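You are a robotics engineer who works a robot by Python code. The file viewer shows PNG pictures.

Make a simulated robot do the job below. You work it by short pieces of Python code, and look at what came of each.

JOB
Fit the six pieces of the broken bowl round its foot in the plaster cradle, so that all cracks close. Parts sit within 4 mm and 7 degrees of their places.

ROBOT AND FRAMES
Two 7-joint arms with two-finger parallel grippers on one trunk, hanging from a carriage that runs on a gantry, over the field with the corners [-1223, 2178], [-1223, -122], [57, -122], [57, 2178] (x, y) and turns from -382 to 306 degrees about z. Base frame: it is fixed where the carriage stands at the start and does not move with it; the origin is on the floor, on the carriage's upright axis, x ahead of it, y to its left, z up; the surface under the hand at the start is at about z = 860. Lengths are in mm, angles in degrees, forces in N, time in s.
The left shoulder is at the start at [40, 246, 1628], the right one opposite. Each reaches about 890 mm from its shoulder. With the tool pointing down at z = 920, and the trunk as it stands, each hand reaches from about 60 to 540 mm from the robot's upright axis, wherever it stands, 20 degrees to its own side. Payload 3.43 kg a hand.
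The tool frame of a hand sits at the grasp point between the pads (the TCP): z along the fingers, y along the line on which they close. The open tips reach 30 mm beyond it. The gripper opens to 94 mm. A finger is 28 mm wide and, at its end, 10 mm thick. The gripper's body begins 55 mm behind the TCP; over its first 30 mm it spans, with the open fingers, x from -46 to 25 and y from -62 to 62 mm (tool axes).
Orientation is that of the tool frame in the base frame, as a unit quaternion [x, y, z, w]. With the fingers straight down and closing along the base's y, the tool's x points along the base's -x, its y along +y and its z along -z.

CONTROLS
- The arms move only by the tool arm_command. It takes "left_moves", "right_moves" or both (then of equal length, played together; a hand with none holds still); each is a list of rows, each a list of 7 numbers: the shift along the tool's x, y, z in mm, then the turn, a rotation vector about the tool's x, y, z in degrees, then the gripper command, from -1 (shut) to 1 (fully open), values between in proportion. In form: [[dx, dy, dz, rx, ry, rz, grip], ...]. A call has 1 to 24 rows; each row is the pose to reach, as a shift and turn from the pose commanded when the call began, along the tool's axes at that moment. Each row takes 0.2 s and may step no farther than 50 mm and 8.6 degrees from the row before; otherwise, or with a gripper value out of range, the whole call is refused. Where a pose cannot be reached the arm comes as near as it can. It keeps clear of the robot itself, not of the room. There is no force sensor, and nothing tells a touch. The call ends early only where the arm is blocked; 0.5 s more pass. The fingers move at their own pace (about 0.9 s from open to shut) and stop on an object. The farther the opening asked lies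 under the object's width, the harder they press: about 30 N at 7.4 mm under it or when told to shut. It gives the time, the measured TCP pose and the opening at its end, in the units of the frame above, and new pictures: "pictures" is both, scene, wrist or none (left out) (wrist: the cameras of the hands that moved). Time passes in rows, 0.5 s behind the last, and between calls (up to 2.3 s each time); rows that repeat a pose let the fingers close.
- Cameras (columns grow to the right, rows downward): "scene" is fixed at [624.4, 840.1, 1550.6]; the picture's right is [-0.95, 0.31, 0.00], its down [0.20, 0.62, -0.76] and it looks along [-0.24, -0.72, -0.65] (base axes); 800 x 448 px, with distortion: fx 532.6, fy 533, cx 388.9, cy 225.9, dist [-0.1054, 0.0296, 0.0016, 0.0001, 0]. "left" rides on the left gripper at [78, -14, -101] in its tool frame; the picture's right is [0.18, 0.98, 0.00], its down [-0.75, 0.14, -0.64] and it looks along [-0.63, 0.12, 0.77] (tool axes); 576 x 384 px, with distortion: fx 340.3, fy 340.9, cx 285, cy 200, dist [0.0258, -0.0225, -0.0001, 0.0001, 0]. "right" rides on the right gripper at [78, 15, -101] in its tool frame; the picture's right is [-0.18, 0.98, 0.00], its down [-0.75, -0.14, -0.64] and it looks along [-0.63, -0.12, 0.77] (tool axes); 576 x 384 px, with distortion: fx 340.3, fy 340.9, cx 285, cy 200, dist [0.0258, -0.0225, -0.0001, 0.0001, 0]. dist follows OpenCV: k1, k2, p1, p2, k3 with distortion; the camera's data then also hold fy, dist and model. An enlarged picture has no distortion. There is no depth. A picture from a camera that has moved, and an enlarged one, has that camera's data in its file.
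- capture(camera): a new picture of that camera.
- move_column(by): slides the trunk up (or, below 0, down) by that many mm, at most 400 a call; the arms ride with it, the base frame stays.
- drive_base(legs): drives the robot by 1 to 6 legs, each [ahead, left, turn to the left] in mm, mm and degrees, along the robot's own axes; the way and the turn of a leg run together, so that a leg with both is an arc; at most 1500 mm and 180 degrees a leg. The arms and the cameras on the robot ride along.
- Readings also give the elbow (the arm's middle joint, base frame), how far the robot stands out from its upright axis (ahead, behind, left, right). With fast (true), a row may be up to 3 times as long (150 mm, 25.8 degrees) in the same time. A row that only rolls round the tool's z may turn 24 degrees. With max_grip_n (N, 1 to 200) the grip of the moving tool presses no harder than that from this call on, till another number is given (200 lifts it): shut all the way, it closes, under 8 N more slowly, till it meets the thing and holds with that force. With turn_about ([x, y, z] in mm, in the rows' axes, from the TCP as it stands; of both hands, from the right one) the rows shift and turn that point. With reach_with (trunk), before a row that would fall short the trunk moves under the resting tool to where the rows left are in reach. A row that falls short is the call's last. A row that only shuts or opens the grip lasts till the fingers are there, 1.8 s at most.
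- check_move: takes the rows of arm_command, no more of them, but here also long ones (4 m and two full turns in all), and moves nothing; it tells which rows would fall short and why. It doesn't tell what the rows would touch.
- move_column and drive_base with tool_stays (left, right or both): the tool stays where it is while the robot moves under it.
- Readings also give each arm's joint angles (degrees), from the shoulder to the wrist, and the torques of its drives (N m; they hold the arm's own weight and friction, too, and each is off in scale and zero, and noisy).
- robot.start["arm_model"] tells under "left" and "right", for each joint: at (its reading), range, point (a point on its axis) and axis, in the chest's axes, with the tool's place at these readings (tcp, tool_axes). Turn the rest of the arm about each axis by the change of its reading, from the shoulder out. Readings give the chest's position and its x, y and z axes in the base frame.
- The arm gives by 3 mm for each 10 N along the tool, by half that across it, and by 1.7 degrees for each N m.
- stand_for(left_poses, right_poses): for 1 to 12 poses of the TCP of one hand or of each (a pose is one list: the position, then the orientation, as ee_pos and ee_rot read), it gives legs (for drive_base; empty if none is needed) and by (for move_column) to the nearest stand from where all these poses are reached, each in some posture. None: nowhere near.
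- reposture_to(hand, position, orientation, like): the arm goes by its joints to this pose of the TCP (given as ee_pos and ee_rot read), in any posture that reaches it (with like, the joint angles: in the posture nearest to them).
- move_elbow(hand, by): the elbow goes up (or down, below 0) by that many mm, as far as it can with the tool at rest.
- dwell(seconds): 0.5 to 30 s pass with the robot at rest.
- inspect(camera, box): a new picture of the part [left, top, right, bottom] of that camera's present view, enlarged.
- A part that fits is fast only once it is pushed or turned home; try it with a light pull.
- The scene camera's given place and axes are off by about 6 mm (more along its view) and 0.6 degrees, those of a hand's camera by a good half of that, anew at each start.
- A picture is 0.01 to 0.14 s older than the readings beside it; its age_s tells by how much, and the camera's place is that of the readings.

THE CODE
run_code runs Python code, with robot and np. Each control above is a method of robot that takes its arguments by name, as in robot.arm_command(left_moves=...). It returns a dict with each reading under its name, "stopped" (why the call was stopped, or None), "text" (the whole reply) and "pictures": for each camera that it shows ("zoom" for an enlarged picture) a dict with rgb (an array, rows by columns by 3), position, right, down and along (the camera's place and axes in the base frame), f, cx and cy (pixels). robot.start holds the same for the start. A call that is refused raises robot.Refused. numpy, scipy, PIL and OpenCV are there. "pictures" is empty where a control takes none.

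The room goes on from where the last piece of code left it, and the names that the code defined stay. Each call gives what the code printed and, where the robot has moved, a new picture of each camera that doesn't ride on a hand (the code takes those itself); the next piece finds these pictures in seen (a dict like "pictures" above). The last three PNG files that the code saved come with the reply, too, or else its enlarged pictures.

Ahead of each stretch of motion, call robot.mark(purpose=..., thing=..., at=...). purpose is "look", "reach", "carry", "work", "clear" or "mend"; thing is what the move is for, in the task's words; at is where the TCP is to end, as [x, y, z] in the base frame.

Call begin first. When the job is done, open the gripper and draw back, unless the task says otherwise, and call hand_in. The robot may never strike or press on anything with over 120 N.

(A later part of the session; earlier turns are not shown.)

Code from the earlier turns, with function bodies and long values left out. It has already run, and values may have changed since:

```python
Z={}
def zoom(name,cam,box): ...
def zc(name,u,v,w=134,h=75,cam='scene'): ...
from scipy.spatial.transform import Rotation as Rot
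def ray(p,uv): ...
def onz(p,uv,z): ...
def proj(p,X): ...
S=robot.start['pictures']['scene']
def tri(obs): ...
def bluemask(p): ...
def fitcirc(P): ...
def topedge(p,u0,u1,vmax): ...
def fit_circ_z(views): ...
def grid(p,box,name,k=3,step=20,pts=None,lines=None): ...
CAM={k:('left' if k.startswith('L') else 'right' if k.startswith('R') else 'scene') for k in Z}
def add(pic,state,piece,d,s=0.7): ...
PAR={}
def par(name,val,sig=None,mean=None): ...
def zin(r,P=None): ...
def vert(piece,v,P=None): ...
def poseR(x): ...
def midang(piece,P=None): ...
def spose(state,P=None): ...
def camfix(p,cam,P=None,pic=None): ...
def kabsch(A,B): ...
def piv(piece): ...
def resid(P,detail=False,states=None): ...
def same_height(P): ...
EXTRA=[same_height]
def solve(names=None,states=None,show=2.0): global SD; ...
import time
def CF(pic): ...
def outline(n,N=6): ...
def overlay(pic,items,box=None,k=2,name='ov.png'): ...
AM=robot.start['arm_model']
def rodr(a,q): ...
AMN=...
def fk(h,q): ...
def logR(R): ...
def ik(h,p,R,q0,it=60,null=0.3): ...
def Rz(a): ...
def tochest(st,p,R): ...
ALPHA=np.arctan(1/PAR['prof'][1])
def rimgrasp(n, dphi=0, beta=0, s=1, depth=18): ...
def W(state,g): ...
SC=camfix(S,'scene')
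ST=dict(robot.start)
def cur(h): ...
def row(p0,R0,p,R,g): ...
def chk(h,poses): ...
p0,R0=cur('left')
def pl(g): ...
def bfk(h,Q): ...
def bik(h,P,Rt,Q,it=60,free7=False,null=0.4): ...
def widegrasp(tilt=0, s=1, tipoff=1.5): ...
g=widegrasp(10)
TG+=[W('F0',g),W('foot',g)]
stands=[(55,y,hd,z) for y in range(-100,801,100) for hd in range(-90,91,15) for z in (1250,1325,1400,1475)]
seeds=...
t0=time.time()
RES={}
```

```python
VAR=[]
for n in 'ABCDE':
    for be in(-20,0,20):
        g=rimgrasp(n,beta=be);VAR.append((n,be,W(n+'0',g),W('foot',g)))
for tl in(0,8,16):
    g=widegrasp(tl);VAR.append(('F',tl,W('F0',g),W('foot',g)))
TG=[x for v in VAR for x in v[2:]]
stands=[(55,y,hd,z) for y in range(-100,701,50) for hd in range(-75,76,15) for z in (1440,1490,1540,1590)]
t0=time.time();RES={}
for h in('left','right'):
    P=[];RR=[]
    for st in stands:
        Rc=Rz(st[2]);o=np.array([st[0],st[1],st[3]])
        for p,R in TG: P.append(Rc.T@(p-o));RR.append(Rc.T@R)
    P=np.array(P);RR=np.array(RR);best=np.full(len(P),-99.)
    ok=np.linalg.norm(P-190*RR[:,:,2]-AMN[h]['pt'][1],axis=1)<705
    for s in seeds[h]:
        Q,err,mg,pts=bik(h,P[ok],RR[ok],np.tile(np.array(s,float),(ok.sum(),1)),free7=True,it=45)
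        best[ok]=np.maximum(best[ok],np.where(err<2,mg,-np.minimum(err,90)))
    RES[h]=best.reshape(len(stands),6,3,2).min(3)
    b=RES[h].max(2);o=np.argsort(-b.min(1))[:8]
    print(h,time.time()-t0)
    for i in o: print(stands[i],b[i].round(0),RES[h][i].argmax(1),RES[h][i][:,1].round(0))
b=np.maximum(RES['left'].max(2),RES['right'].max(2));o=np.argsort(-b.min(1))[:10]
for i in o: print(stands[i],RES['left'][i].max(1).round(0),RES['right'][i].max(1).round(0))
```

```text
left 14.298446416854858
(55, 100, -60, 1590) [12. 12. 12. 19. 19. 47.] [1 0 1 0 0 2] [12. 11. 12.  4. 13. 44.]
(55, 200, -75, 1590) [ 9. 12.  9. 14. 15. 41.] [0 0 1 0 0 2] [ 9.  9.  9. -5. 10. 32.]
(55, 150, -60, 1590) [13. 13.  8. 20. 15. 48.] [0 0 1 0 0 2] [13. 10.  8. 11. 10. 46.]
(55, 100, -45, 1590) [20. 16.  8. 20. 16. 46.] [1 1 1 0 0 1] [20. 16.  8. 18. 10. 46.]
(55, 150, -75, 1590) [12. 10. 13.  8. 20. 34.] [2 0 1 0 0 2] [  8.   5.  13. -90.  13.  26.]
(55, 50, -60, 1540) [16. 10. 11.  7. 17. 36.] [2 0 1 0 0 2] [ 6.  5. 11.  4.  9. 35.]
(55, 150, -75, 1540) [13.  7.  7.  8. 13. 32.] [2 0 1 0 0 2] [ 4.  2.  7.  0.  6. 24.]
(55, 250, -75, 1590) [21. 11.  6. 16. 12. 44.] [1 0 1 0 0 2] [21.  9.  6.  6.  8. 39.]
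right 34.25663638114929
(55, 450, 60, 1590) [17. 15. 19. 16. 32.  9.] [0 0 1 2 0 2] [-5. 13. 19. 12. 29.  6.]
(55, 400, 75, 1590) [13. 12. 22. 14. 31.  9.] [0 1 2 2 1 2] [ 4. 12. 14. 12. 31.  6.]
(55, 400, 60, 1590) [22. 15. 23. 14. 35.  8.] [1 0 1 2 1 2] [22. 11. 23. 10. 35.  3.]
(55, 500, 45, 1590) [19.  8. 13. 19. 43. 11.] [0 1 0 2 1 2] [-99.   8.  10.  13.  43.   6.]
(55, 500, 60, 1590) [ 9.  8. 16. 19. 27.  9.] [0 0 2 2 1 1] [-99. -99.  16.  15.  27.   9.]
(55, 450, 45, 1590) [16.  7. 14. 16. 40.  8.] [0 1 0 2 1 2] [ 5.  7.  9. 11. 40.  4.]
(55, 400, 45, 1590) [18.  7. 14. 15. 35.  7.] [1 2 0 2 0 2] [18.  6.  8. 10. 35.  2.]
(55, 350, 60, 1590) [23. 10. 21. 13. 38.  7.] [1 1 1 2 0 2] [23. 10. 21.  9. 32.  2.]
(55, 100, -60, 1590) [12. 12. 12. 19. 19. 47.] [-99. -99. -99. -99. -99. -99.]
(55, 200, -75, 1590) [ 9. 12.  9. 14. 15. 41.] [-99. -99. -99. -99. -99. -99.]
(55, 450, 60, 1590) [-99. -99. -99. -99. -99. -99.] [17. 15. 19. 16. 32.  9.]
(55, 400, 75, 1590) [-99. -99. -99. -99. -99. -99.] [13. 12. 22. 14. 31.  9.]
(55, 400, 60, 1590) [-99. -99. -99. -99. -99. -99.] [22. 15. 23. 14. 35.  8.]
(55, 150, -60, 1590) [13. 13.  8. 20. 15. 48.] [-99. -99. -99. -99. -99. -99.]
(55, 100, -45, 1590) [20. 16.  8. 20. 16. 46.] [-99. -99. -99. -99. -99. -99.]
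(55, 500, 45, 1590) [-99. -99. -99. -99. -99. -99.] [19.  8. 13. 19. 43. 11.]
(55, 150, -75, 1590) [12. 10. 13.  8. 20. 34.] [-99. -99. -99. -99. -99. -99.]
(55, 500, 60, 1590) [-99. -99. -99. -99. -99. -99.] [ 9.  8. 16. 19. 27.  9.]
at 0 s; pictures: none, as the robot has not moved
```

```python
from scipy.spatial.transform import Slerp
def carrypath(a,b,alt=0,N=10,lift=50):
    dR=b[1]@a[1].T;rv=Rot.from_matrix(dR).as_rotvec();an=np.linalg.norm(rv)
    if alt: rv=rv*(an-2*np.pi)/an
    out=[a]
    for s in np.linspace(0,1,N):
        out.append((a[0]+(b[0]-a[0])*s+[0,0,lift],Rot.from_rotvec(rv*s).as_matrix()@a[1]))
    return out+[b]
PV=[]
for n in 'ABCDE':
    for be in(-20,-10,0,10,20):
      for s in(1,-1):
        for alt in((0,1) if n=='D' else (0,)):
            g=rimgrasp(n,beta=be,s=s);PV.append(((n,be,s,alt),carrypath(W(n+'0',g),W('foot',g),alt)))
for tl in(0,12):
  for s in(1,-1):
    for alt in(0,1):
        g=widegrasp(tl,s);PV.append((('F',tl,s,alt),carrypath(W('F0',g),W('foot',g),alt)))
def evalpaths(h,stands,PV):
    K=len(PV[0][1]);P=np.array([[[tochest(st,*x)[0] for x in pv[1]] for pv in PV] for st in stands]).reshape(-1,K,3)
    RR=np.array([[[Rz(st[2]).T@x[1] for x in pv[1]] for pv in PV] for st in stands]).reshape(-1,K,3,3)
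    best=np.full(len(P),-999.);bq=np.zeros((len(P),K,7))
    for s in seeds[h]:
        Q,err,mg,_=bik(h,P[:,0],RR[:,0],np.tile(np.array(s,float),(len(P),1)),free7=True,it=40)
        Q[:,6]=(Q[:,6]+180)%360-180;m=np.full(len(P),99.);qs=[]
        for k in range(K):
            Q,err,mg,_=bik(h,P[:,k],RR[:,k],np.clip(Q,-179,179),it=18);qs.append(Q)
            m=np.minimum(m,np.where(err<2,mg,-np.minimum(err,90)))
        u=m>best;best[u]=m[u];bq[u]=np.stack(qs,1)[u]
    return best.reshape(len(stands),-1),bq.reshape(len(stands),len(PV),K,7)
names=np.array([pv[0][0] for pv in PV]);PR={}
t0=time.time()
for h,sts in dict(left=[(55,y,hd,z) for y in(0,50,100,150,200) for hd in(-75,-60,-45,-30) for z in(1590,1625)],right=[(55,y,hd,z) for y in(350,400,450,500) for hd in(45,60,75) for z in(1590,1625)]).items():
    b,q=evalpaths(h,sts,PV);PR[h]=(sts,b,q)
    per=np.stack([b[:,names==n].max(1) for n in 'ABCDEF'],1)
    print(h,time.time()-t0)
    for i in np.argsort(-per.min(1))[:6]:
        print(sts[i],per[i].round(0),[PV[np.nonzero(names==n)[0][b[i,names==n].argmax()]][0] for n in 'ABCDEF'])
```

```text
left 19.102310180664062
(55, 150, -60, 1590) [14. 10. 15. 12. 13. 42.] [('A', 10, 1, 0), ('B', 0, -1, 0), ('C', 20, -1, 0), ('D', 10, -1, 0), ('E', 10, -1, 0), ('F', 0, -1, 0)]
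(55, 200, -75, 1625) [15. 13. 17.  9. 19. 39.] [('A', 0, -1, 0), ('B', 0, -1, 0), ('C', 10, -1, 0), ('D', 20, -1, 0), ('E', 10, -1, 0), ('F', 12, -1, 0)]
(55, 200, -60, 1590) [13.  7. 15. 15. 11. 38.] [('A', 0, -1, 0), ('B', -10, -1, 0), ('C', 20, -1, 0), ('D', 0, -1, 0), ('E', 10, -1, 0), ('F', 12, -1, 0)]
(55, 100, -60, 1590) [ 7. 12. 13. 10. 14. 39.] [('A', -20, 1, 0), ('B', 10, -1, 0), ('C', 10, -1, 0), ('D', 10, -1, 0), ('E', 10, -1, 0), ('F', 0, -1, 0)]
(55, 200, -75, 1590) [14. 13. 18.  7. 17. 34.] [('A', 0, 1, 0), ('B', 0, -1, 0), ('C', 20, -1, 0), ('D', 0, -1, 0), ('E', 10, -1, 0), ('F', 12, -1, 0)]
(55, 100, -45, 1590) [16.  6.  7. 18.  9. 40.] [('A', -20, 1, 0), ('B', -10, -1, 0), ('C', 10, -1, 0), ('D', 10, -1, 0), ('E', 0, -1, 0), ('F', 12, -1, 0)]
right 34.707826137542725
(55, 350, 75, 1590) [ 9. 16. 18. 10. 35. 18.] [('A', 0, -1, 0), ('B', 0, -1, 0), ('C', 10, 1, 0), ('D', -20, 1, 0), ('E', 10, -1, 0), ('F', 12, -1, 0)]
(55, 350, 75, 1625) [ 9. 16. 19. 11. 34. 20.] [('A', -20, -1, 0), ('B', -10, 1, 0), ('C', 10, -1, 0), ('D', -20, 1, 0), ('E', 10, -1, 0), ('F', 12, -1, 0)]
(55, 450, 60, 1590) [ 9. 14. 18.  8. 45. 14.] [('A', -10, -1, 0), ('B', -20, 1, 0), ('C', 10, -1, 0), ('D', -20, 1, 0), ('E', 0, -1, 0), ('F', 12, -1, 0)]
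(55, 400, 60, 1590) [12. 14. 19.  8. 53. 14.] [('A', 0, -1, 0), ('B', 0, -1, 0), ('C', 0, -1, 0), ('D', -20, 1, 0), ('E', 0, -1, 0), ('F', 12, -1, 0)]
(55, 400, 60, 1625) [ 7. 11. 16.  8. 46. 15.] [('A', -10, -1, 0), ('B', 0, 1, 0), ('C', -10, -1, 0), ('D', -20, 1, 0), ('E', 0, -1, 0), ('F', 12, -1, 0)]
(55, 350, 60, 1590) [10. 10. 21.  7. 52. 14.] [('A', 10, -1, 0), ('B', -10, 1, 0), ('C', 0, -1, 0), ('D', -10, 1, 0), ('E', 0, -1, 0), ('F', 12, -1, 0)]
at 0 s; pictures: none, as the robot has not moved
```

```python
zoom('L0_fl','left',[105,70,225,150]);zoom('L0_fr','left',[350,120,470,200])
def toolproj(pic,pts,pose=None):
    p,R=pose or cur('left');return proj(CF(pic),np.array(pts,float)@R.T+p)
a=grid(Z['L0_fl'],(0,0,576,384),None,k=2,step=40,pts=toolproj('L0_fl',[(14,-47,30),(-14,-47,30),(14,-57,30),(0,-47,30)]))
b=grid(Z['L0_fr'],(0,0,576,384),None,k=2,step=40,pts=toolproj('L0_fr',[(14,47,30),(-14,47,30),(14,57,30),(0,47,30)]))
a.save('f1.png');b.save('f2.png')
POSE0=cur('left')
for tl in(0,12):
    p,R=W('F0',widegrasp(tl,-1));print(p,R)
i=PR['left'][0].index((55,150,-60,1590))
for j,pv in enumerate(PV):
    if pv[0][2]==-1 and pv[0][3]==0 and pv[0][1] in(0,10,12): print(pv[0],PR['left'][1][i,j].round(0),PR['left'][2][i,j,0].round(0),PR['left'][2][i,j,-1].round(0))
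```

```text
L0_fl 4.82 times; it has an f, cx and cy of its own 1639.5 863.1 622.9 (384, 576, 3)
L0_fr 4.82 times; it has an f, cx and cy of its own 1639.5 -311.4 383.9 (384, 576, 3)
Traceback (most recent call last):
  File "code19", line 5, in <module>
    a=grid(Z['L0_fl'],(0,0,576,384),None,k=2,step=40,pts=toolproj('L0_fl',[(14,-47,30),(-14,-47,30),(14,-57,30),(0,-47,30)]))
                                                         ~~~~~~~~^^^^^^^^^^^^^^^^^^^^^^^^^^^^^^^^^^^^^^^^^^^^^^^^^^^^^^^^^^^
  File "code19", line 4, in toolproj
    p,R=pose or cur('left');return proj(CF(pic),np.array(pts,float)@R.T+p)
                                        ~~^^^^^
  File "code13", line 6, in CF
    def CF(pic): return camfix(Z[pic],CAM[pic],PAR,pic)
                                      ~~~^^^^^
KeyError: 'L0_fl'
at 0 s; pictures: 046_zoom.png, 047_zoom.png
```

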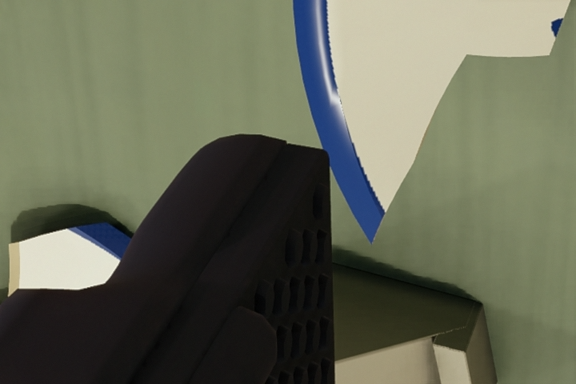

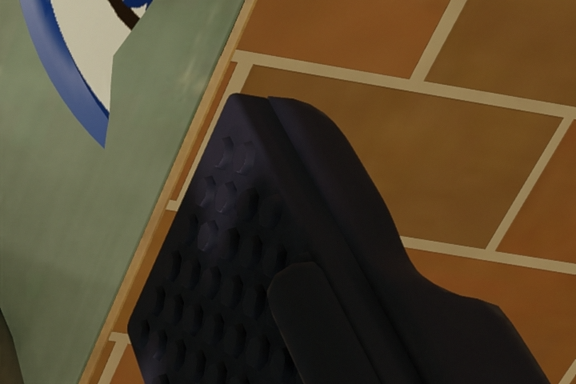

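```python
def zoom(name,cam,box):
    r=robot.inspect(camera=cam,box=[int(round(v)) for v in box]);Z[name]=r['pictures']['zoom'];CAM[name]=cam;return Z[name]
CAM['L0_fl']=CAM['L0_fr']='left'
def gam(p,g=0.5): return (255*(p['rgb']/255.)**g).astype(np.uint8)
a=grid(gam(Z['L0_fl']),(0,0,576,384),'f1.png',k=2,step=40,pts=toolproj('L0_fl',[(14,-47,30),(-14,-47,30),(14,-57,30),(0,-47,30)]))
b=grid(gam(Z['L0_fr']),(0,0,576,384),'f2.png',k=2,step=40,pts=toolproj('L0_fr',[(14,47,30),(-14,47,30),(14,57,30),(0,47,30)]))
POSE0=cur('left')
for tl in(0,12):
    p,R=W('F0',widegrasp(tl,-1));print(p,R)
i=PR['left'][0].index((55,150,-60,1590))
for j,pv in enumerate(PV):
    if pv[0][2]==-1 and pv[0][3]==0 and pv[0][1] in(0,10,12): print(pv[0],PR['left'][1][i,j].round(0),PR['left'][2][i,j,0].round(0),PR['left'][2][i,j,-1].round(0))
```

```text
[449.63 119.35 908.67] [[ 0.58 -0.81  0.07]
 [-0.81 -0.58  0.05]
 [-0.   -0.09 -1.  ]]
[446.3  123.67 910.91] [[ 0.55 -0.81  0.19]
 [-0.81 -0.58 -0.12]
 [ 0.21 -0.09 -0.97]]
('A', 0, -1, 0) 9.0 [ 20.  35. -16.  36. -51. -77. -90.] [  26.   38. -138.   95.  -72.  -94.  -11.]
('A', 10, -1, 0) 8.0 [  26.   31.   -7.   23.  -32.  -82. -114.] [  23.   46. -124.   99.  -60.  -89.  -36.]
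('B', 0, -1, 0) 10.0 [  51.   33. -121.   36.  -73.   20.    3.] [-33.  65. -63.  50.  33.  54. 129.]
('B', 10, -1, 0) 8.0 [  49.   28. -134.   23.  -69.   45.   -1.] [-38.  61. -59.  49.  45.  48. 134.]
('C', 0, -1, 0) 10.0 [  48.   22. -124.   88.  -73.  -13.   43.] [ 25.  61. -99.  38. -54.  53.  34.]
('C', 10, -1, 0) 13.0 [  46.   29. -118.   87.  -70.   -9.   34.] [ 17.  63. -93.  38. -43.  61.  39.]
('D', 0, -1, 0) 11.0 [  8.  58. -84.  96. -61. -25.  30.] [-54.  56. -52.  71.  56.  15. 158.]
('D', 10, -1, 0) 12.0 [  2.  62. -76.  94. -57. -15.  21.] [-51.  55. -58.  74.  63.   2. 155.]
('E', 0, -1, 0) 12.0 [ 19.  65. -79.  66. -53. -37. -52.] [  46.   56. -110.   73.  -68.   -1.   13.]
('E', 10, -1, 0) 13.0 [ 25.  59. -82.  53. -62. -26. -54.] [  44.   56. -109.   66.  -66.   11.    6.]
('F', 0, -1, 0) 42.0 [ 22.  53. -85.  90. -34. -39. -67.] [-19.  68. -73.  67.  26.  49.  30.]
('F', 12, -1, 0) 36.0 [ 15.  56. -88.  95.  -8. -45. -82.] [-15.  76. -79.  81.  20.  31.  26.]
at 0 s; pictures: f1.png, f2.png
```

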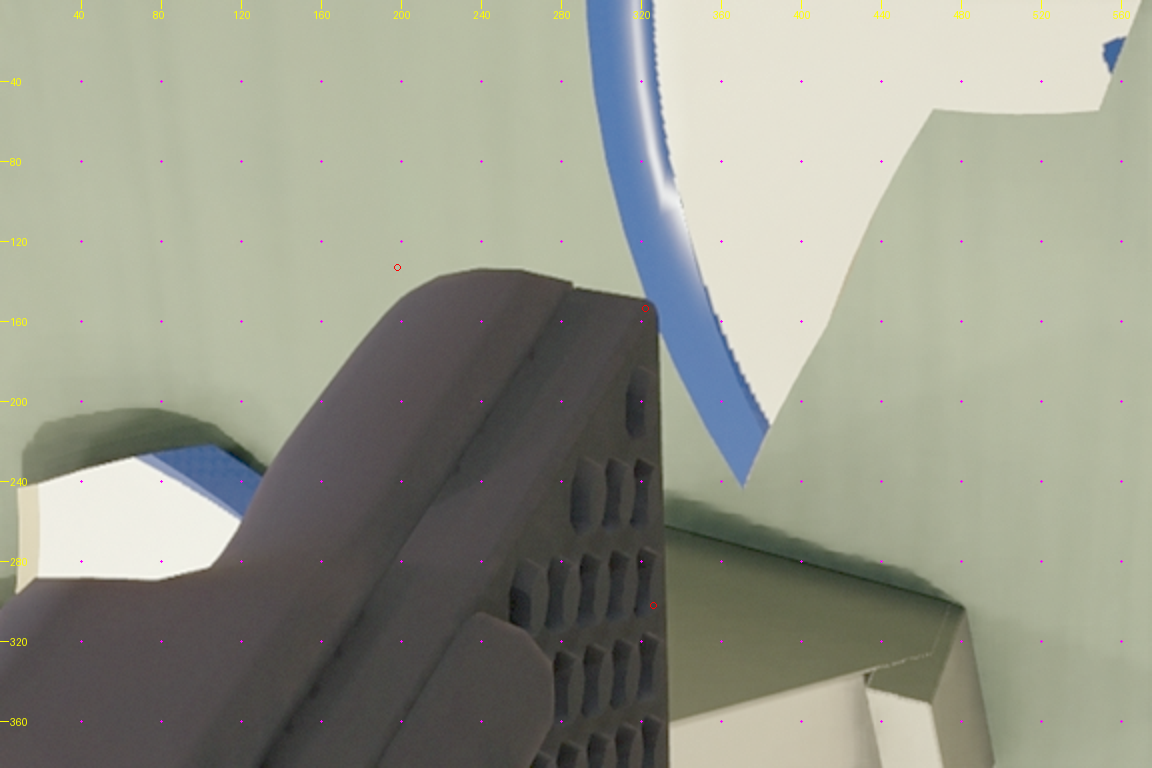

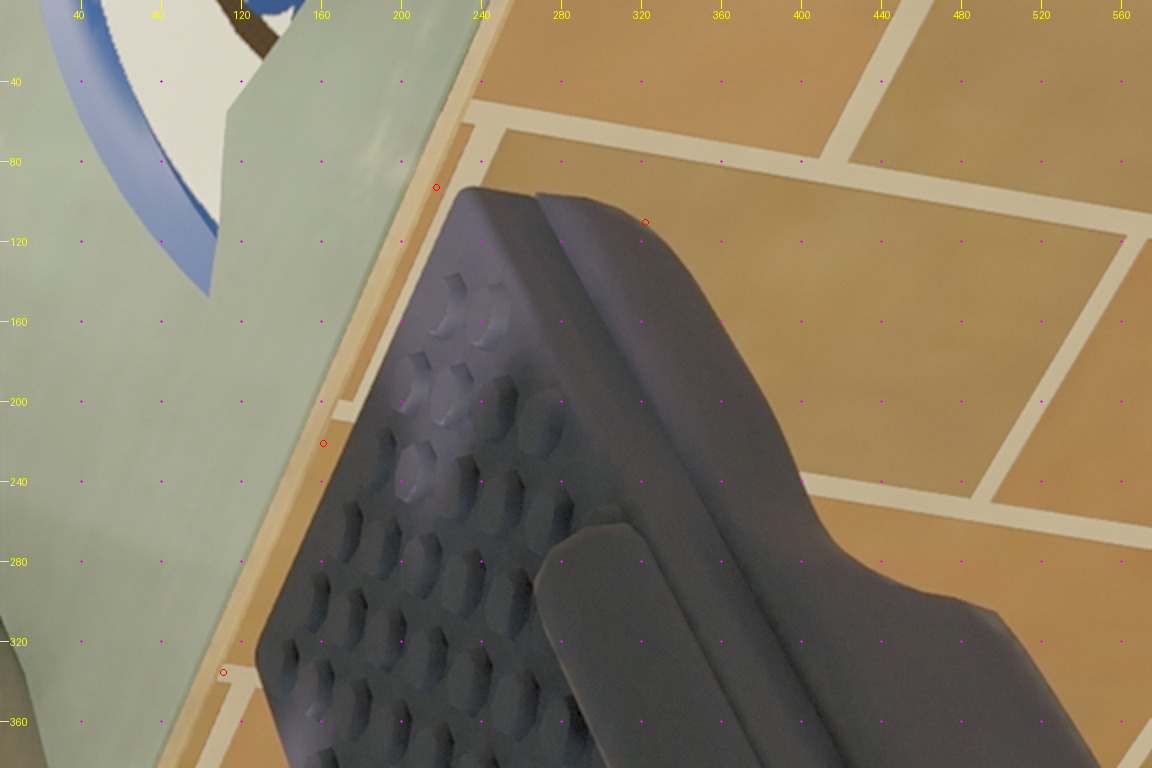

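```python
FT=[('L0_fl',(14,-47.05,30),(329,150)),('L0_fr',(14,47.05,30),(231,92)),('L0_fr',(-14,47.05,30),(125,326))]
def tips(P):
    p,R=POSE0
    return np.concatenate([(proj(camfix(Z[n],'left',P),R@np.array(x)+p)[0]-uv)/5 for n,x,uv in FT])
EXTRA.append(tips);solve()
print(PAR['cam_left'],SD['cam_left'],PAR['foot'],SD['foot'],tips(PAR))
PV=[]
for n in 'ABCDE':
    for be in(-12,0,12):
      for s in(1,-1):
            g=rimgrasp(n,beta=be,s=s);PV.append(((n,be,s,0),carrypath(W(n+'0',g),W('foot',g),0,lift=35)))
g=widegrasp(12,-1);PV.append((('F',12,-1,0),carrypath(W('F0',g),W('foot',g),0)))
names=np.array([pv[0][0] for pv in PV])
sts=[(55,y,hd,z) for y in(100,130,160,190,220,250) for hd in(-76,-68,-60,-52) for z in(1570,1600,1627)]
b,q=evalpaths('left',sts,PV)
per=np.stack([b[:,names==n].max(1) for n in 'ABCDEF'],1)
for i in np.argsort(-per.min(1))[:10]:
    print(sts[i],per[i].round(0),[PV[np.nonzero(names==n)[0][b[i,names==n].argmax()]][0][1:3] for n in 'ABCDEF'])
```

```text
rms 0.4877538199115809
  big R0_F F0 R2 [-3.03 -0.78]
[-0.22  0.27  0.89  0.37 -0.05  0.3 ] [0.5  0.47 0.78 0.13 0.15 0.15] [513.19 358.14 966.15  -0.    -0.01   0.  ] [1.98 1.11 2.07 0.05 0.05 0.01] [ 0.26 -0.29 -0.04 -0.65 -0.47  1.29]
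(55, 190, -68, 1600) [16. 12. 15. 12. 15. 37.] [(0, -1), (0, -1), (12, -1), (12, -1), (12, -1), (12, -1)]
(55, 220, -68, 1570) [15. 11. 14. 12. 13. 32.] [(0, 1), (12, -1), (12, -1), (0, -1), (12, -1), (12, -1)]
(55, 130, -60, 1600) [11. 11. 14. 13. 14. 38.] [(12, 1), (0, -1), (12, -1), (12, -1), (12, -1), (12, -1)]
(55, 190, -68, 1627) [11. 11. 16. 13. 16. 43.] [(-12, 1), (-12, -1), (12, -1), (12, -1), (12, -1), (12, -1)]
(55, 160, -68, 1600) [17. 13. 16. 11. 16. 37.] [(12, 1), (0, -1), (12, -1), (12, -1), (12, -1), (12, -1)]
(55, 190, -68, 1570) [13. 12. 15. 10. 14. 32.] [(0, 1), (12, -1), (12, -1), (0, -1), (12, -1), (12, -1)]
(55, 220, -76, 1627) [13. 13. 18. 10. 19. 39.] [(0, -1), (-12, -1), (12, -1), (12, -1), (12, -1), (12, -1)]
(55, 250, -76, 1600) [17. 13. 17. 10. 17. 37.] [(0, -1), (0, -1), (12, -1), (0, -1), (12, -1), (12, -1)]
(55, 160, -60, 1600) [11. 10. 14. 16. 14. 38.] [(-12, 1), (0, -1), (12, -1), (12, -1), (12, -1), (12, -1)]
(55, 160, -60, 1570) [12. 10. 13. 11. 12. 33.] [(12, 1), (12, -1), (12, -1), (0, -1), (12, -1), (12, -1)]
at 0 s; pictures: none, as the robot has not moved
```

```python
def upd(r):
    ST.update({k:v for k,v in r.items() if k not in('pictures',)})
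    if r.get('stopped'): print('STOPPED',r['stopped'])
    return r
th=np.radians(-68);V=np.array([[np.sin(th),-(1-np.cos(th))],[1-np.cos(th),np.sin(th)]])/th
al=np.linalg.solve(V,[52,190]);print(al)
robot.mark(purpose='reach',thing='the bowl piece lying on the board',at=[420,50,1168])
r=upd(robot.drive_base(legs=[[float(al[0]),float(al[1]),-68]]));print(r['text'])
Z['L1']=robot.capture(camera='left')['pictures']['left'];CAM['L1']='left'
overlay('L1',[(n,spose(n+'0')) for n in 'ABCDEF'])
```

```text
[-67.   198.01]
clock: 3.3
left_ee_pos: [419.1, 48.3, 1166.9]
left_ee_rot: [0.563, 0.826, -0.001, 0.001]
left_opening: 94.1
left_joint angles: [-27.7, -1.6, 6.2, 129.5, 7.1, -101.9, -13.2]
left_joint torques: [1.13, 0.52, 0.52, 9.05, -0.01, 0.03, 0.03]
left_elbow: [243.6, 360.8, 1312.2]
right_ee_pos: [279.1, -215.0, 1206.1]
right_ee_rot: [0.562, 0.827, -0.001, 0.0]
right_opening: 94.3
right_joint angles: [23.3, -10.9, -44.4, 80.2, 32.1, -106.8, 13.7]
right_joint torques: [14.78, -9.72, 0.55, 9.25, -0.02, -0.1, 0.04]
right_elbow: [-25.5, -42.7, 1333.4]
trunk travel left (down, up): [-781.0, 0.0]
robot x, y, heading: [59.0, 192.0, -68.4]
stands out: [506.0, 155.0, 350.0, 313.0]
chest position: [54.3, 190.5, 1628.3]
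chest axes: [[0.3672, -0.9302, -0.0002], [0.9302, 0.3672, -0.0001], [0.0002, -0.0001, 1.0]]
at 3 s; pictures: scene, ov.png
```

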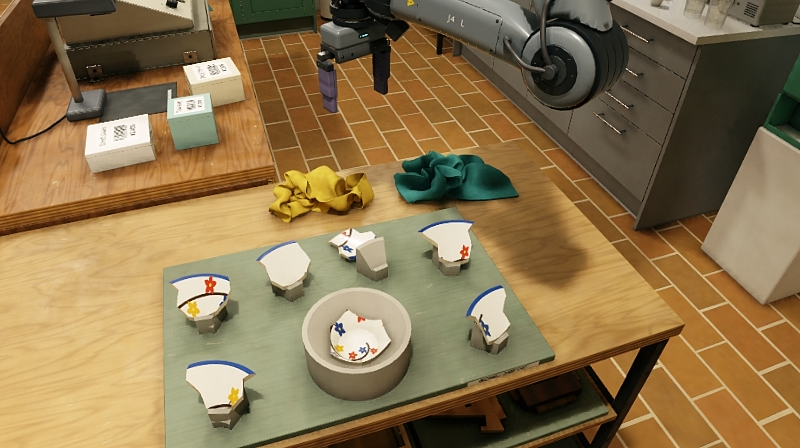

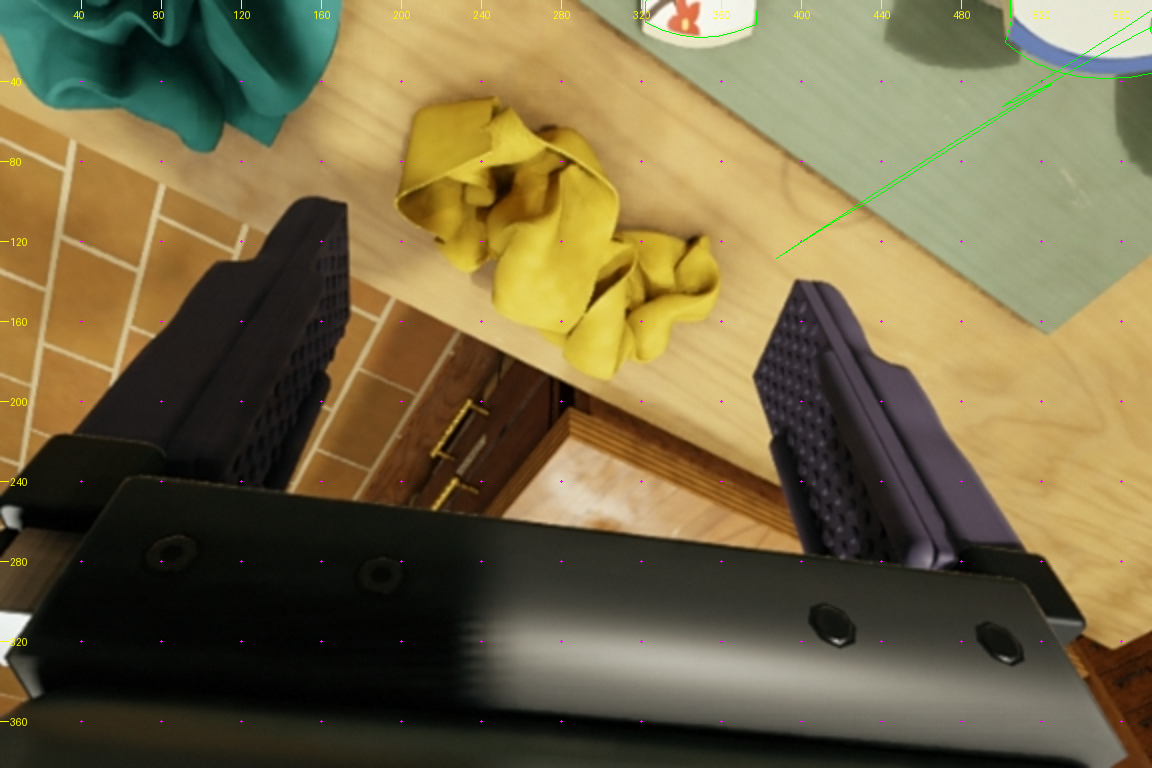

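```python
CMD=cur('left')
def interp(a,b,s,alt=0):
    rv=Rot.from_matrix(b[1]@a[1].T).as_rotvec();an=np.linalg.norm(rv)
    if alt: rv=rv*(an-2*np.pi)/an
    return a[0]+(b[0]-a[0])*s,Rot.from_rotvec(rv*s).as_matrix()@a[1]
def back(g,d): return g[0]-d*g[1][:,2],g[1]
def up(g,d): return g[0]+np.array([0,0,d]),g[1]
def seg(a,b,alt=0,mm=40,deg=8.2,n=None):
    an=np.degrees(Rot.from_matrix(b[1]@a[1].T).magnitude());an=360-an if alt else an
    n=n or int(max(1,np.ceil(max(np.linalg.norm(b[0]-a[0])/mm,an/deg))))
    return [interp(a,b,(i+1)/n,alt) for i in range(n)]
def rows(poses,g,base=None):
    base=base or CMD;g=np.broadcast_to(g,len(poses))
    return [[float(v) for v in row(base[0],base[1],p,R,gg)] for (p,R),gg in zip(poses,g)]
def check(poses): return robot.check_move(left_moves=rows(poses,1))['text']
gF=widegrasp(12,-1);pickF=W('F0',gF);placeF=W('foot',gF)
for alt in(0,1):
    path=seg(CMD,back(pickF,70),alt,n=6)+[pickF,up(pickF,120)]+seg(up(pickF,120),up(placeF,50),n=4)+[placeF]
    print(alt,Rot.from_matrix(pickF[1]@CMD[1].T).as_rotvec(degrees=True),check(path))
R,t=spose('F0')
for v in('L1','L1d','R1','R1d','Lo','Ro','Lb','Rb'): print(v,gF[1].T@(vert('F',v)-gF[0]))
```

```text
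0 [  14.72  -12.2  -165.42] every row is in reach
1 [  14.72  -12.2  -165.42] left hand would fall short: row 3, 4, 5, 6, 7, 8, 9, 10, 11, 12, 13 (row 3: the arm would meet the robot's body; short by 34.0 mm and 32.0 degrees; another posture of the arm reaches the last pose; with reach_with the robot looks for a place from which the rows are in reach)
L1 [-3.2  42.6  22.02]
L1d [ 2.22 42.6  28.75]
R1 [ -2.22 -42.6   23.24]
R1d [  3.2  -42.6   29.96]
Lo [-22.93  36.47  26.78]
Ro [-22.18 -40.77  26.18]
Lb [33.57 29.32 32.45]
Rb [ 37.11 -25.43  35.86]
at 3 s; pictures: scene
```

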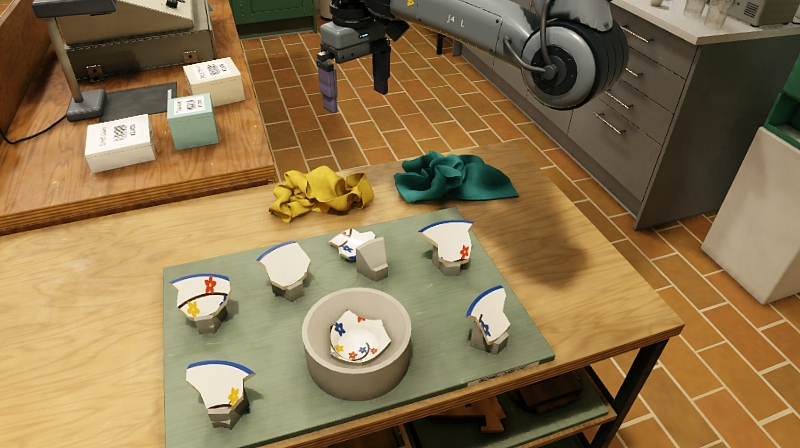

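```python
MAT=873.5
def widegrasp(tilt=8,tipoff=1.2,roll=0):
    a=(vert('F','L1')+vert('F','L1d'))/2;e=vert('F','Ro')-vert('F','R1')
    y=np.array([-e[1],e[0],0]);y/=np.linalg.norm(y);y*=np.sign(y@(vert('F','R1')-a))
    w=y@(vert('F','R1')-a);c=a+y*w/2
    R,t=spose('F0');dn=R.T@np.array([0,0,-1.]);dn-=y*(dn@y);dn/=np.linalg.norm(dn)
    u=np.cross(y,dn);u*=np.sign(u[2])
    z=np.cos(np.radians(tilt))*dn-np.sin(np.radians(tilt))*u
    y=-y;Rg=np.c_[np.cross(y,z),y,z]@Rot.from_euler('x',roll,degrees=True).as_matrix();z=Rg[:,2]
    p=c-26*z+Rg[:,0]*1.0
    low=min((R@(p+Rg@np.array([sx*14,sy*50,30]))+t)[2] for sx in(-1,1) for sy in(-1,1))
    return p+z*(low-MAT-tipoff)/(-(R@z)[2]),Rg
def handpts(op):
    P=[]
    for s in(-1,1):
        for z in np.linspace(30,-55,18):
            th=10 if z>5 else 16
            for x in np.linspace(-14,14,5):
                for y in(0,th/2,th): P.append((x,s*(op/2+y),z))
    for x in np.linspace(-46,25,6):
        for y in np.linspace(-62,62,9):
            for z in(-55,-70,-85): P.append((x,y,z))
    for d in np.array(np.meshgrid([-25,0,25],[-25,0,25],[-25,0,12])).T.reshape(-1,3): P.append(np.array([78,-14,-101])+d)
    return np.array(P,float)
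def cradle_d(X):
    R,t=spose('foot');Q=(X-t)@R;r=np.hypot(Q[:,0],Q[:,1]);ro,ri,zt=PAR['crad']
    cone=((ri-r)*PAR['prof'][1]+(Q[:,2]-zt))*np.sin(ALPHA)
    a,b=r-ro,Q[:,2]-zt
    cyl=np.where((a>0)&(b>0),np.hypot(a,b),np.maximum(a,b))
    return np.maximum(cyl,cone)
for roll in(0,2,-2):
    gF=widegrasp(8,roll=roll);pickF=W('F0',gF);placeF=W('foot',gF)
    print(roll,pickF[0],pickF[1][2],[ (v,(gF[1].T@(vert('F',v)-gF[0])).round(1)) for v in('L1','L1d','R1','R1d','Ro')])
    for op in(85,94): print(cradle_d(handpts(op)@placeF[1].T+placeF[0]).min().round(1),end=' ')
    print(placeF[0],placeF[1][:,2],placeF[1]@[78,-14,-101]+placeF[0])
```

```text
0 [447.94 124.24 906.58] [ 0.14 -0.   -0.99] [('L1', array([-3.9, 42.4, 20.9])), ('L1d', array([ 1.9, 42.4, 27.2])), ('R1', array([  3.6, -42.4,  16. ])), ('R1d', array([  9.5, -42.4,  22.3])), ('Ro', array([-16.1, -42.4,  20.4]))]
-3.3 -3.3 [484.41 317.02 970.05] [-0.33 -0.6  -0.73] [532.77 434.15 990.63]
2 [447.08 123.85 908.29] [ 0.14 -0.04 -0.99] [('L1', array([-3.9, 42.2, 21.2])), ('L1d', array([ 1.9, 42.4, 27.5])), ('R1', array([  3.6, -42.6,  19.2])), ('R1d', array([  9.5, -42.4,  25.5])), ('Ro', array([-16.1, -42.5,  23.6]))]
-3.2 -3.2 [485.77 317.62 971.31] [-0.36 -0.58 -0.73] [537.36 433.3  992.21]
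-2 [448.5  124.94 907.85] [ 0.14  0.03 -0.99] [('L1', array([-3.9, 42.4, 23.7])), ('L1d', array([ 1.9, 42.2, 30. ])), ('R1', array([  3.6, -42.1,  15.8])), ('R1d', array([  9.5, -42.3,  22.1])), ('Ro', array([-16.1, -42.2,  20.2]))]
-2.1 -1.0 [484.06 318.21 970.98] [-0.3  -0.61 -0.73] [529.15 436.7  991.16]
at 3 s; pictures: none, as the robot has not moved
```

```python
def widegrasp(tilt=8,tipoff=1.2,roll=0,sh=8):
    a=(vert('F','L1')+vert('F','L1d'))/2;e=vert('F','Ro')-vert('F','R1')
    y=np.array([-e[1],e[0],0]);y/=np.linalg.norm(y);y*=np.sign(y@(vert('F','R1')-a))
    w=y@(vert('F','R1')-a);c=a+y*w/2
    R,t=spose('F0');dn=R.T@np.array([0,0,-1.]);dn-=y*(dn@y);dn/=np.linalg.norm(dn)
    u=np.cross(y,dn);u*=np.sign(u[2])
    z=np.cos(np.radians(tilt))*dn-np.sin(np.radians(tilt))*u
    y=-y;Rg=np.c_[np.cross(y,z),y,z]@Rot.from_euler('x',roll,degrees=True).as_matrix();z=Rg[:,2]
    p=c-26*z-Rg[:,0]*sh
    low=min((R@(p+Rg@np.array([sx*14,sy*50,30]))+t)[2] for sx in(-1,1) for sy in(-1,1))
    return p+z*(low-MAT-tipoff)/(-(R@z)[2]),Rg
for tl,sh in((8,4),(8,6),(8,8),(5,6),(5,8),(12,6)):
    gF=widegrasp(tl,sh=sh);pickF=W('F0',gF);placeF=W('foot',gF)
    print(tl,sh,pickF[0],[ (v,(gF[1].T@(vert('F',v)-gF[0])).round(1)) for v in('L1','L1d','R1','R1d','Ro')])
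    for op in(85,94):
        d=cradle_d(handpts(op)@placeF[1].T+placeF[0]);print(d.min().round(1),handpts(op)[d.argmin()],end=' ')
    print(placeF[1]@[78,-14,-101]+placeF[0])
```

```text
8 4 [444.74 128.15 906.58] [('L1', array([ 1.1, 42.4, 21.6])), ('L1d', array([ 6.9, 42.4, 27.9])), ('R1', array([  8.6, -42.4,  16.7])), ('R1d', array([ 14.5, -42.4,  23. ])), ('Ro', array([-11.1, -42.4,  21.1]))]
0.6 [14.  42.5 30. ] 0.6 [14. 47. 30.] [531.24 431.37 994.56]
8 6 [443.46 129.71 906.58] [('L1', array([ 3.1, 42.4, 21.9])), ('L1d', array([ 8.9, 42.4, 28.2])), ('R1', array([ 10.6, -42.4,  16.9])), ('R1d', array([ 16.5, -42.4,  23.2])), ('Ro', array([ -9.1, -42.4,  21.4]))]
2.2 [14.  42.5 30. ] 2.2 [14. 47. 30.] [530.63 430.25 996.13]
8 8 [442.18 131.27 906.58] [('L1', array([ 5.1, 42.4, 22.2])), ('L1d', array([10.9, 42.4, 28.5])), ('R1', array([ 12.6, -42.4,  17.2])), ('R1d', array([ 18.5, -42.4,  23.5])), ('Ro', array([ -7.1, -42.4,  21.7]))]
3.8 [14.  42.5 30. ] 3.8 [14. 47. 30.] [530.02 429.14 997.7 ]
5 6 [444.32 128.66 906.03] [('L1', array([ 2.9, 42.4, 21. ])), ('L1d', array([ 9.1, 42.4, 27. ])), ('R1', array([ 10.2, -42.4,  15.7])), ('R1d', array([ 16.4, -42.4,  21.7])), ('Ro', array([ -9.3, -42.4,  21.2]))]
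1.4 [14.  42.5 30. ] 1.4 [14. 47. 30.] [531.27 431.42 988.11]
5 8 [443.04 130.22 906.03] [('L1', array([ 4.9, 42.4, 21.2])), ('L1d', array([11.1, 42.4, 27.2])), ('R1', array([ 12.2, -42.4,  15.9])), ('R1d', array([ 18.4, -42.4,  21.9])), ('Ro', array([ -7.3, -42.4,  21.3]))]
2.9 [14.  42.5 30. ] 2.9 [14. 47. 30.] [530.66 430.31 989.67]
12 6 [442.23 131.2  907.18] [('L1', array([ 3.3, 42.4, 23. ])), ('L1d', array([ 8.7, 42.4, 29.7])), ('R1', array([ 11.2, -42.4,  18.6])), ('R1d', array([ 16.6, -42.4,  25.3])), ('Ro', array([ -8.8, -42.4,  21.7]))]
3.4 [14.  47.5 30. ] 3.4 [14. 47. 30.] [ 529.43  428.07 1006.74]
at 3 s; pictures: none, as the robot has not moved
```

```python
NP=[1];LOG=[]
def perr():
    p,R=cur('left');return p-CMD[0],Rot.from_matrix(R@CMD[1].T).as_rotvec(degrees=True)
def go(poses,g,**kw):
    global CMD
    g=np.broadcast_to(g,len(poses))
    for i in range(0,len(poses),24):
        ps=poses[i:i+24]
        r=upd(robot.arm_command(left_moves=rows(ps,g[i:i+24]),**kw))
        CMD=ps[-1]
        e=perr();LOG.append((CMD,cur('left'),ST['left_joint angles'],ST['left_joint torques'],ST['chest position']))
        extra=[l for l in r['text'].split('\n') if not l.startswith(('left_','right_','clock','trunk','robot x','stands','chest'))]
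        print('t',ST['clock'],'pos',ST['left_ee_pos'],'err',e[0],e[1],'open',ST['left_opening'],'q',ST['left_joint angles'],'tq',ST['left_joint torques'],'chest',ST['chest position'],extra)
        if r.get('stopped') or np.linalg.norm(e[0])>6: print('BREAK');return r
    return r
def snap(name=None):
    NP[0]+=1;name=name or 'L%d'%NP[0]
    Z[name]=robot.capture(camera='left')['pictures']['left'];CAM[name]='left';HP[name]=(cur('left'),CMD);return name
HP={}
def zoomon(name,base,X,margin=12,cam='left',minw=96):
    uv=proj(CF(base),X);lo=uv.min(0)-margin;hi=uv.max(0)+margin
    W_,H_=(576,384) if cam=='left' else (800,448)
    c=(lo+hi)/2;w=max(hi[0]-lo[0],(hi[1]-lo[1])*W_/H_,W_/6);w=min(w,W_);h=w*H_/W_
    l=np.clip(c[0]-w/2,0,W_-w);t=np.clip(c[1]-h/2,0,H_-h)
    return zoom(name,cam,[l,t,l+w,t+h])
Z['S']=S;CAM['S']='scene'
def wpts(n,pose): return outline(n)@pose[0].T+pose[1]
gF=widegrasp(7,sh=7.5);pickF=W('F0',gF)
hov=back(pickF,55)
path=seg(CMD,hov,deg=7.6);print(len(path),check(path))
robot.mark(purpose='reach',thing='the bowl piece lying on the board',at=[float(v) for v in pickF[0]])
go(path,1)
n=snap();zoomon(n+'_F',n,wpts('F',spose('F0')))
overlay(n,[(k,spose(k+'0')) for k in 'BCF'],name='o1.png');overlay(n+'_F',[('F',spose('F0'))],name='o2.png');print(n)
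```

```text
22 every row is in reach
t 8.2 pos [440.0, 137.4, 962.1] err [1.65 1.85 1.1 ] [0.12 0.22 0.06] open 94.1 q [-32.7, 35.8, -14.3, 98.3, -22.3, -48.5, -110.7] tq [-0.96, 6.75, 3.28, 6.36, 0.31, 0.0, 0.1] chest [54.4, 190.4, 1628.4] ["left joints allow a turn about the tool's z of: [100.0, -130.0]"]
L2
at 8 s; pictures: scene, o1.png, o2.png
```

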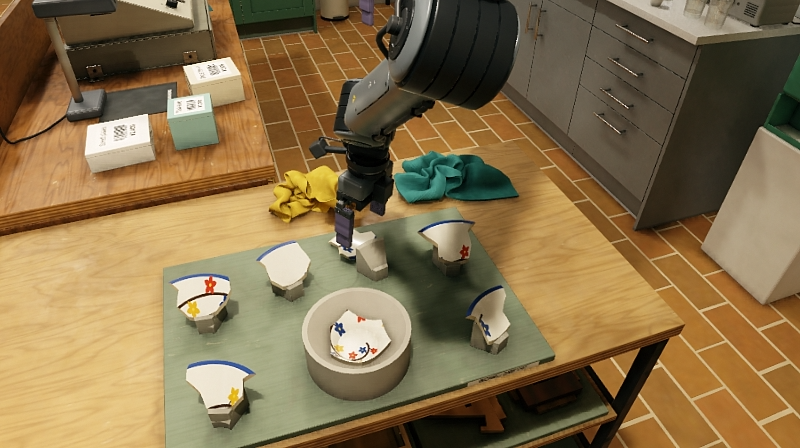

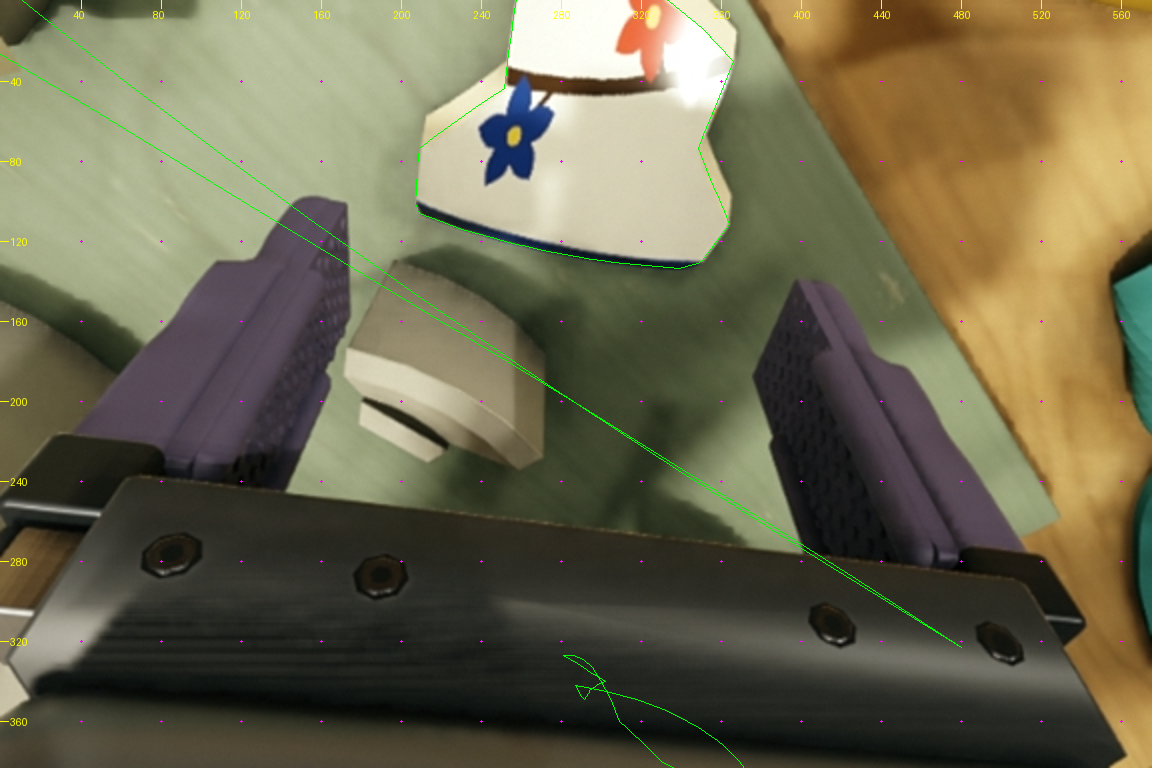

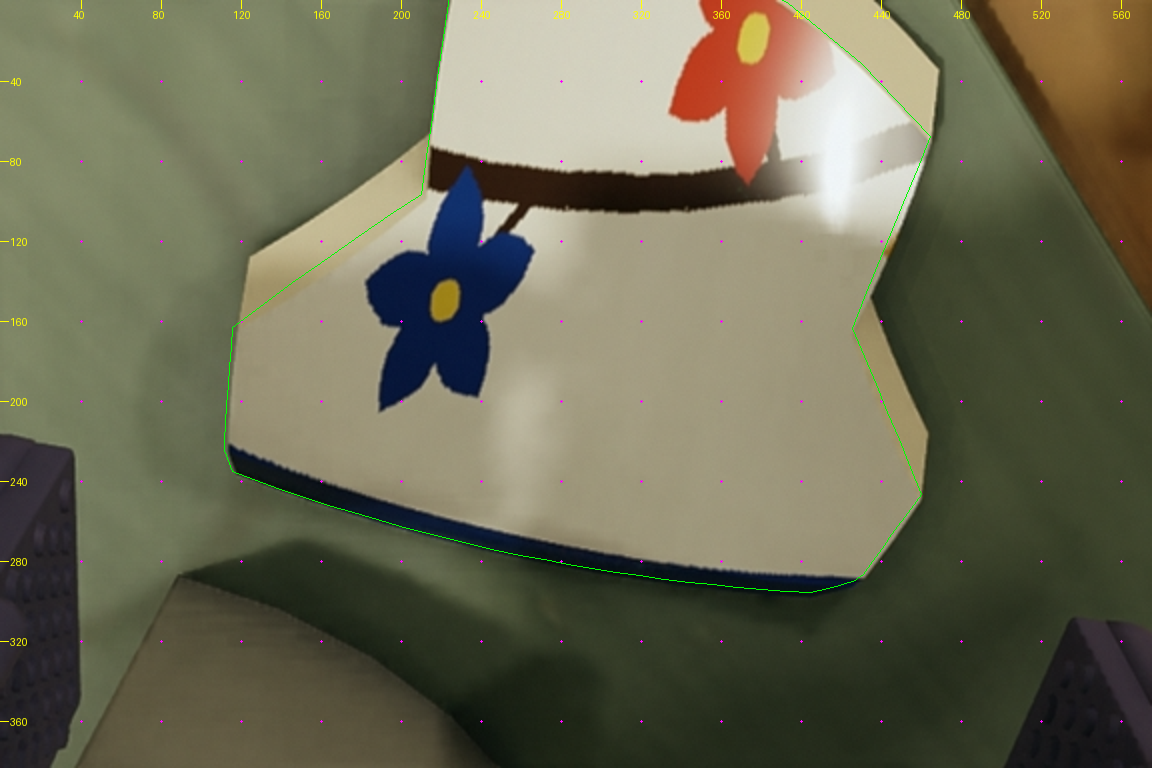

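```python
HS=[.5,.5,.5,.1,.1,.1]
par('h_L0',np.zeros(6),HS);par('h_L2',np.zeros(6),HS)
add('L2_F','F0','F',dict(R1=(119,163),R1d=(124,127.5),R2=(212.5,97),R2d=(214.5,66),Ri=(113.5,221),Lb=(464.5,68),Lbd=(469,34),L1=(460,249),L1d=(463.5,217),Li=(432,287.5)),1.0)
solve()
for k in('cam_left','cam_scene','h_L0','h_L2','foot','F0','prof'): print(k,PAR[k],SD[k])
print('stand base',tri([(CF('lie'),(393.3,340)),(CF('L2_F'),(88,287))]),'top',tri([(CF('lie'),(386,202.5)),(CF('L2'),(173.5,173.5))]),tri([(CF('lie'),(550,135.5)),(CF('L2'),(270.5,226))]))
R,t=spose('F0');a=np.radians(np.linspace(-150,-100,51))
print('F lowest',min((np.c_[r*np.cos(a),r*np.sin(a),0*a+zin(r)-PAR['prof'][3]]@R.T+t)[:,2].min() for r in(48,60,75,88)))
print(W('F0',widegrasp(7,sh=7.5)),pickF)
```

```text
rms 0.5198957826020294
  big R0_F F0 R2 [-2.62 -0.73]
  big L2_F F0 R2d [ 2.28 -2.96]
cam_left [-0.24  0.32  0.84  0.38 -0.04  0.3 ] [0.5  0.49 0.74 0.15 0.14 0.15]
cam_scene [ 2.15 -0.18  2.59  0.12  0.04 -0.06] [2.3  1.92 2.13 0.11 0.14 0.13]
h_L0 [ 0.09 -0.02  0.01  0.04  0.02  0.03] [0.48 0.47 0.48 0.1  0.09 0.09]
h_L2 [-0.01  0.   -0.04  0.02 -0.01  0.  ] [0.47 0.49 0.46 0.1  0.1  0.09]
foot [512.94 358.36 965.73  -0.    -0.01   0.  ] [0.78 0.72 1.14 0.05 0.05 0.01]
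F0 [ 0.06  1.81  5.48  4.58 -0.55  2.77] [0.66 0.65 1.   0.27 0.26 0.18]
prof [83.71  1.2  -0.    8.58 89.39 83.17 -0.04] [0.4  0.02 0.   0.08 0.39 0.38 0.3 ]
stand base (array([466.49, 181.49, 872.79]), [np.float64(0.021688754611168832), np.float64(0.021688754611199044)]) top (array([466.46, 181.36, 928.69]), [np.float64(0.052197804423638576), np.float64(0.05219780442369388)]) (array([412.98, 168.  , 928.24]), [np.float64(0.5489463298574038), np.float64(0.5489463298575409)])
F lowest 871.7670472297687
(array([442.41, 130.6 , 906.42]), array([[ 0.63, -0.78,  0.08],
       [-0.77, -0.63, -0.09],
       [ 0.12, -0.  , -0.99]])) (array([442.79, 130.52, 906.41]), array([[ 0.63, -0.77,  0.08],
       [-0.77, -0.63, -0.09],
       [ 0.12, -0.  , -0.99]]))
at 8 s; pictures: none, as the robot has not moved
```

```python
MAT=873.0
gF=widegrasp(7,sh=7.5);pickF=W('F0',gF)
CMD=cur('left');a=CMD
go([interp(a,pickF,s) for s in(.35,.7,.92,1)],1)
n=snap();print(n)
p,R=cur('left');R0,t0=spose('F0')
print([(v,(R.T@(R0@vert('F',v)+t0-p)).round(1)) for v in('L1','L1d','R1','R1d','Ro')])
overlay(n,[('F',spose('F0'))],name='o1.png');
```

```text
t 9.3 pos [441.8, 130.3, 906.7] err [-0.65 -0.25  0.78] [-0.09  0.32 -0.01] open 94.1 q [-25.3, 32.8, -20.9, 84.9, -16.5, -42.3, -115.7] tq [1.12, 6.46, 2.88, 4.49, 0.42, -0.04, 0.02] chest [54.6, 190.5, 1628.5] ["left joints allow a turn about the tool's z of: [140.0, -130.0]"]
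L3
[('L1', array([ 4.7, 41.5, 22.7])), ('L1d', array([10.6, 41.5, 28.9])), ('R1', array([ 12.1, -43. ,  17.5])), ('R1d', array([ 18.1, -43.1,  23.7])), ('Ro', array([ -7.7, -43.1,  22.3]))]
at 9 s; pictures: scene, o1.png
```

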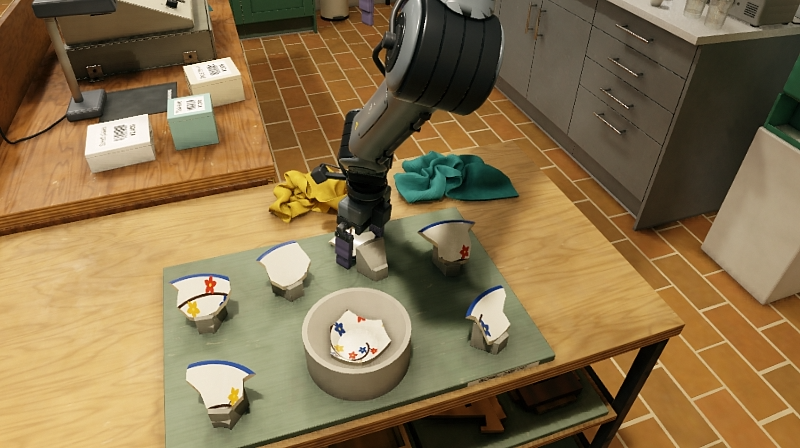

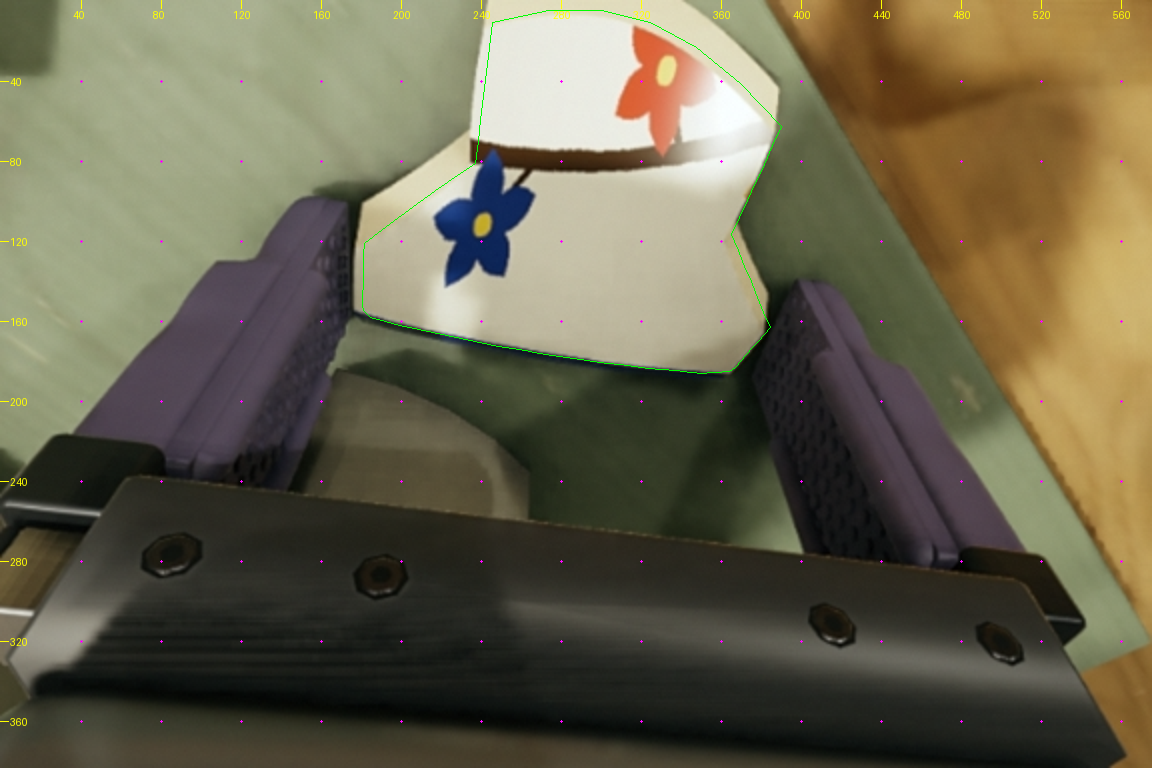

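```python
go([CMD],-1,max_grip_n=20)
n=snap();print(n)
zoomon(n+'_F',n,wpts('F',spose('F0')),margin=20)
overlay(n+'_F',[('F',spose('F0'))],name='o1.png');
```

```text
t 10.4 pos [439.9, 128.7, 907.7] err [-2.55 -1.85  1.78] [-0.34  0.05 -0.12] open 84.0 q [-25.3, 32.8, -21.2, 85.0, -16.1, -42.2, -115.8] tq [-0.55, 8.02, 3.13, 3.58, 0.32, -0.08, 0.04] chest [54.4, 190.3, 1628.4] ["left joints allow a turn about the tool's z of: [140.0, -130.0]"]
L4
at 10 s; pictures: scene, o1.png
```

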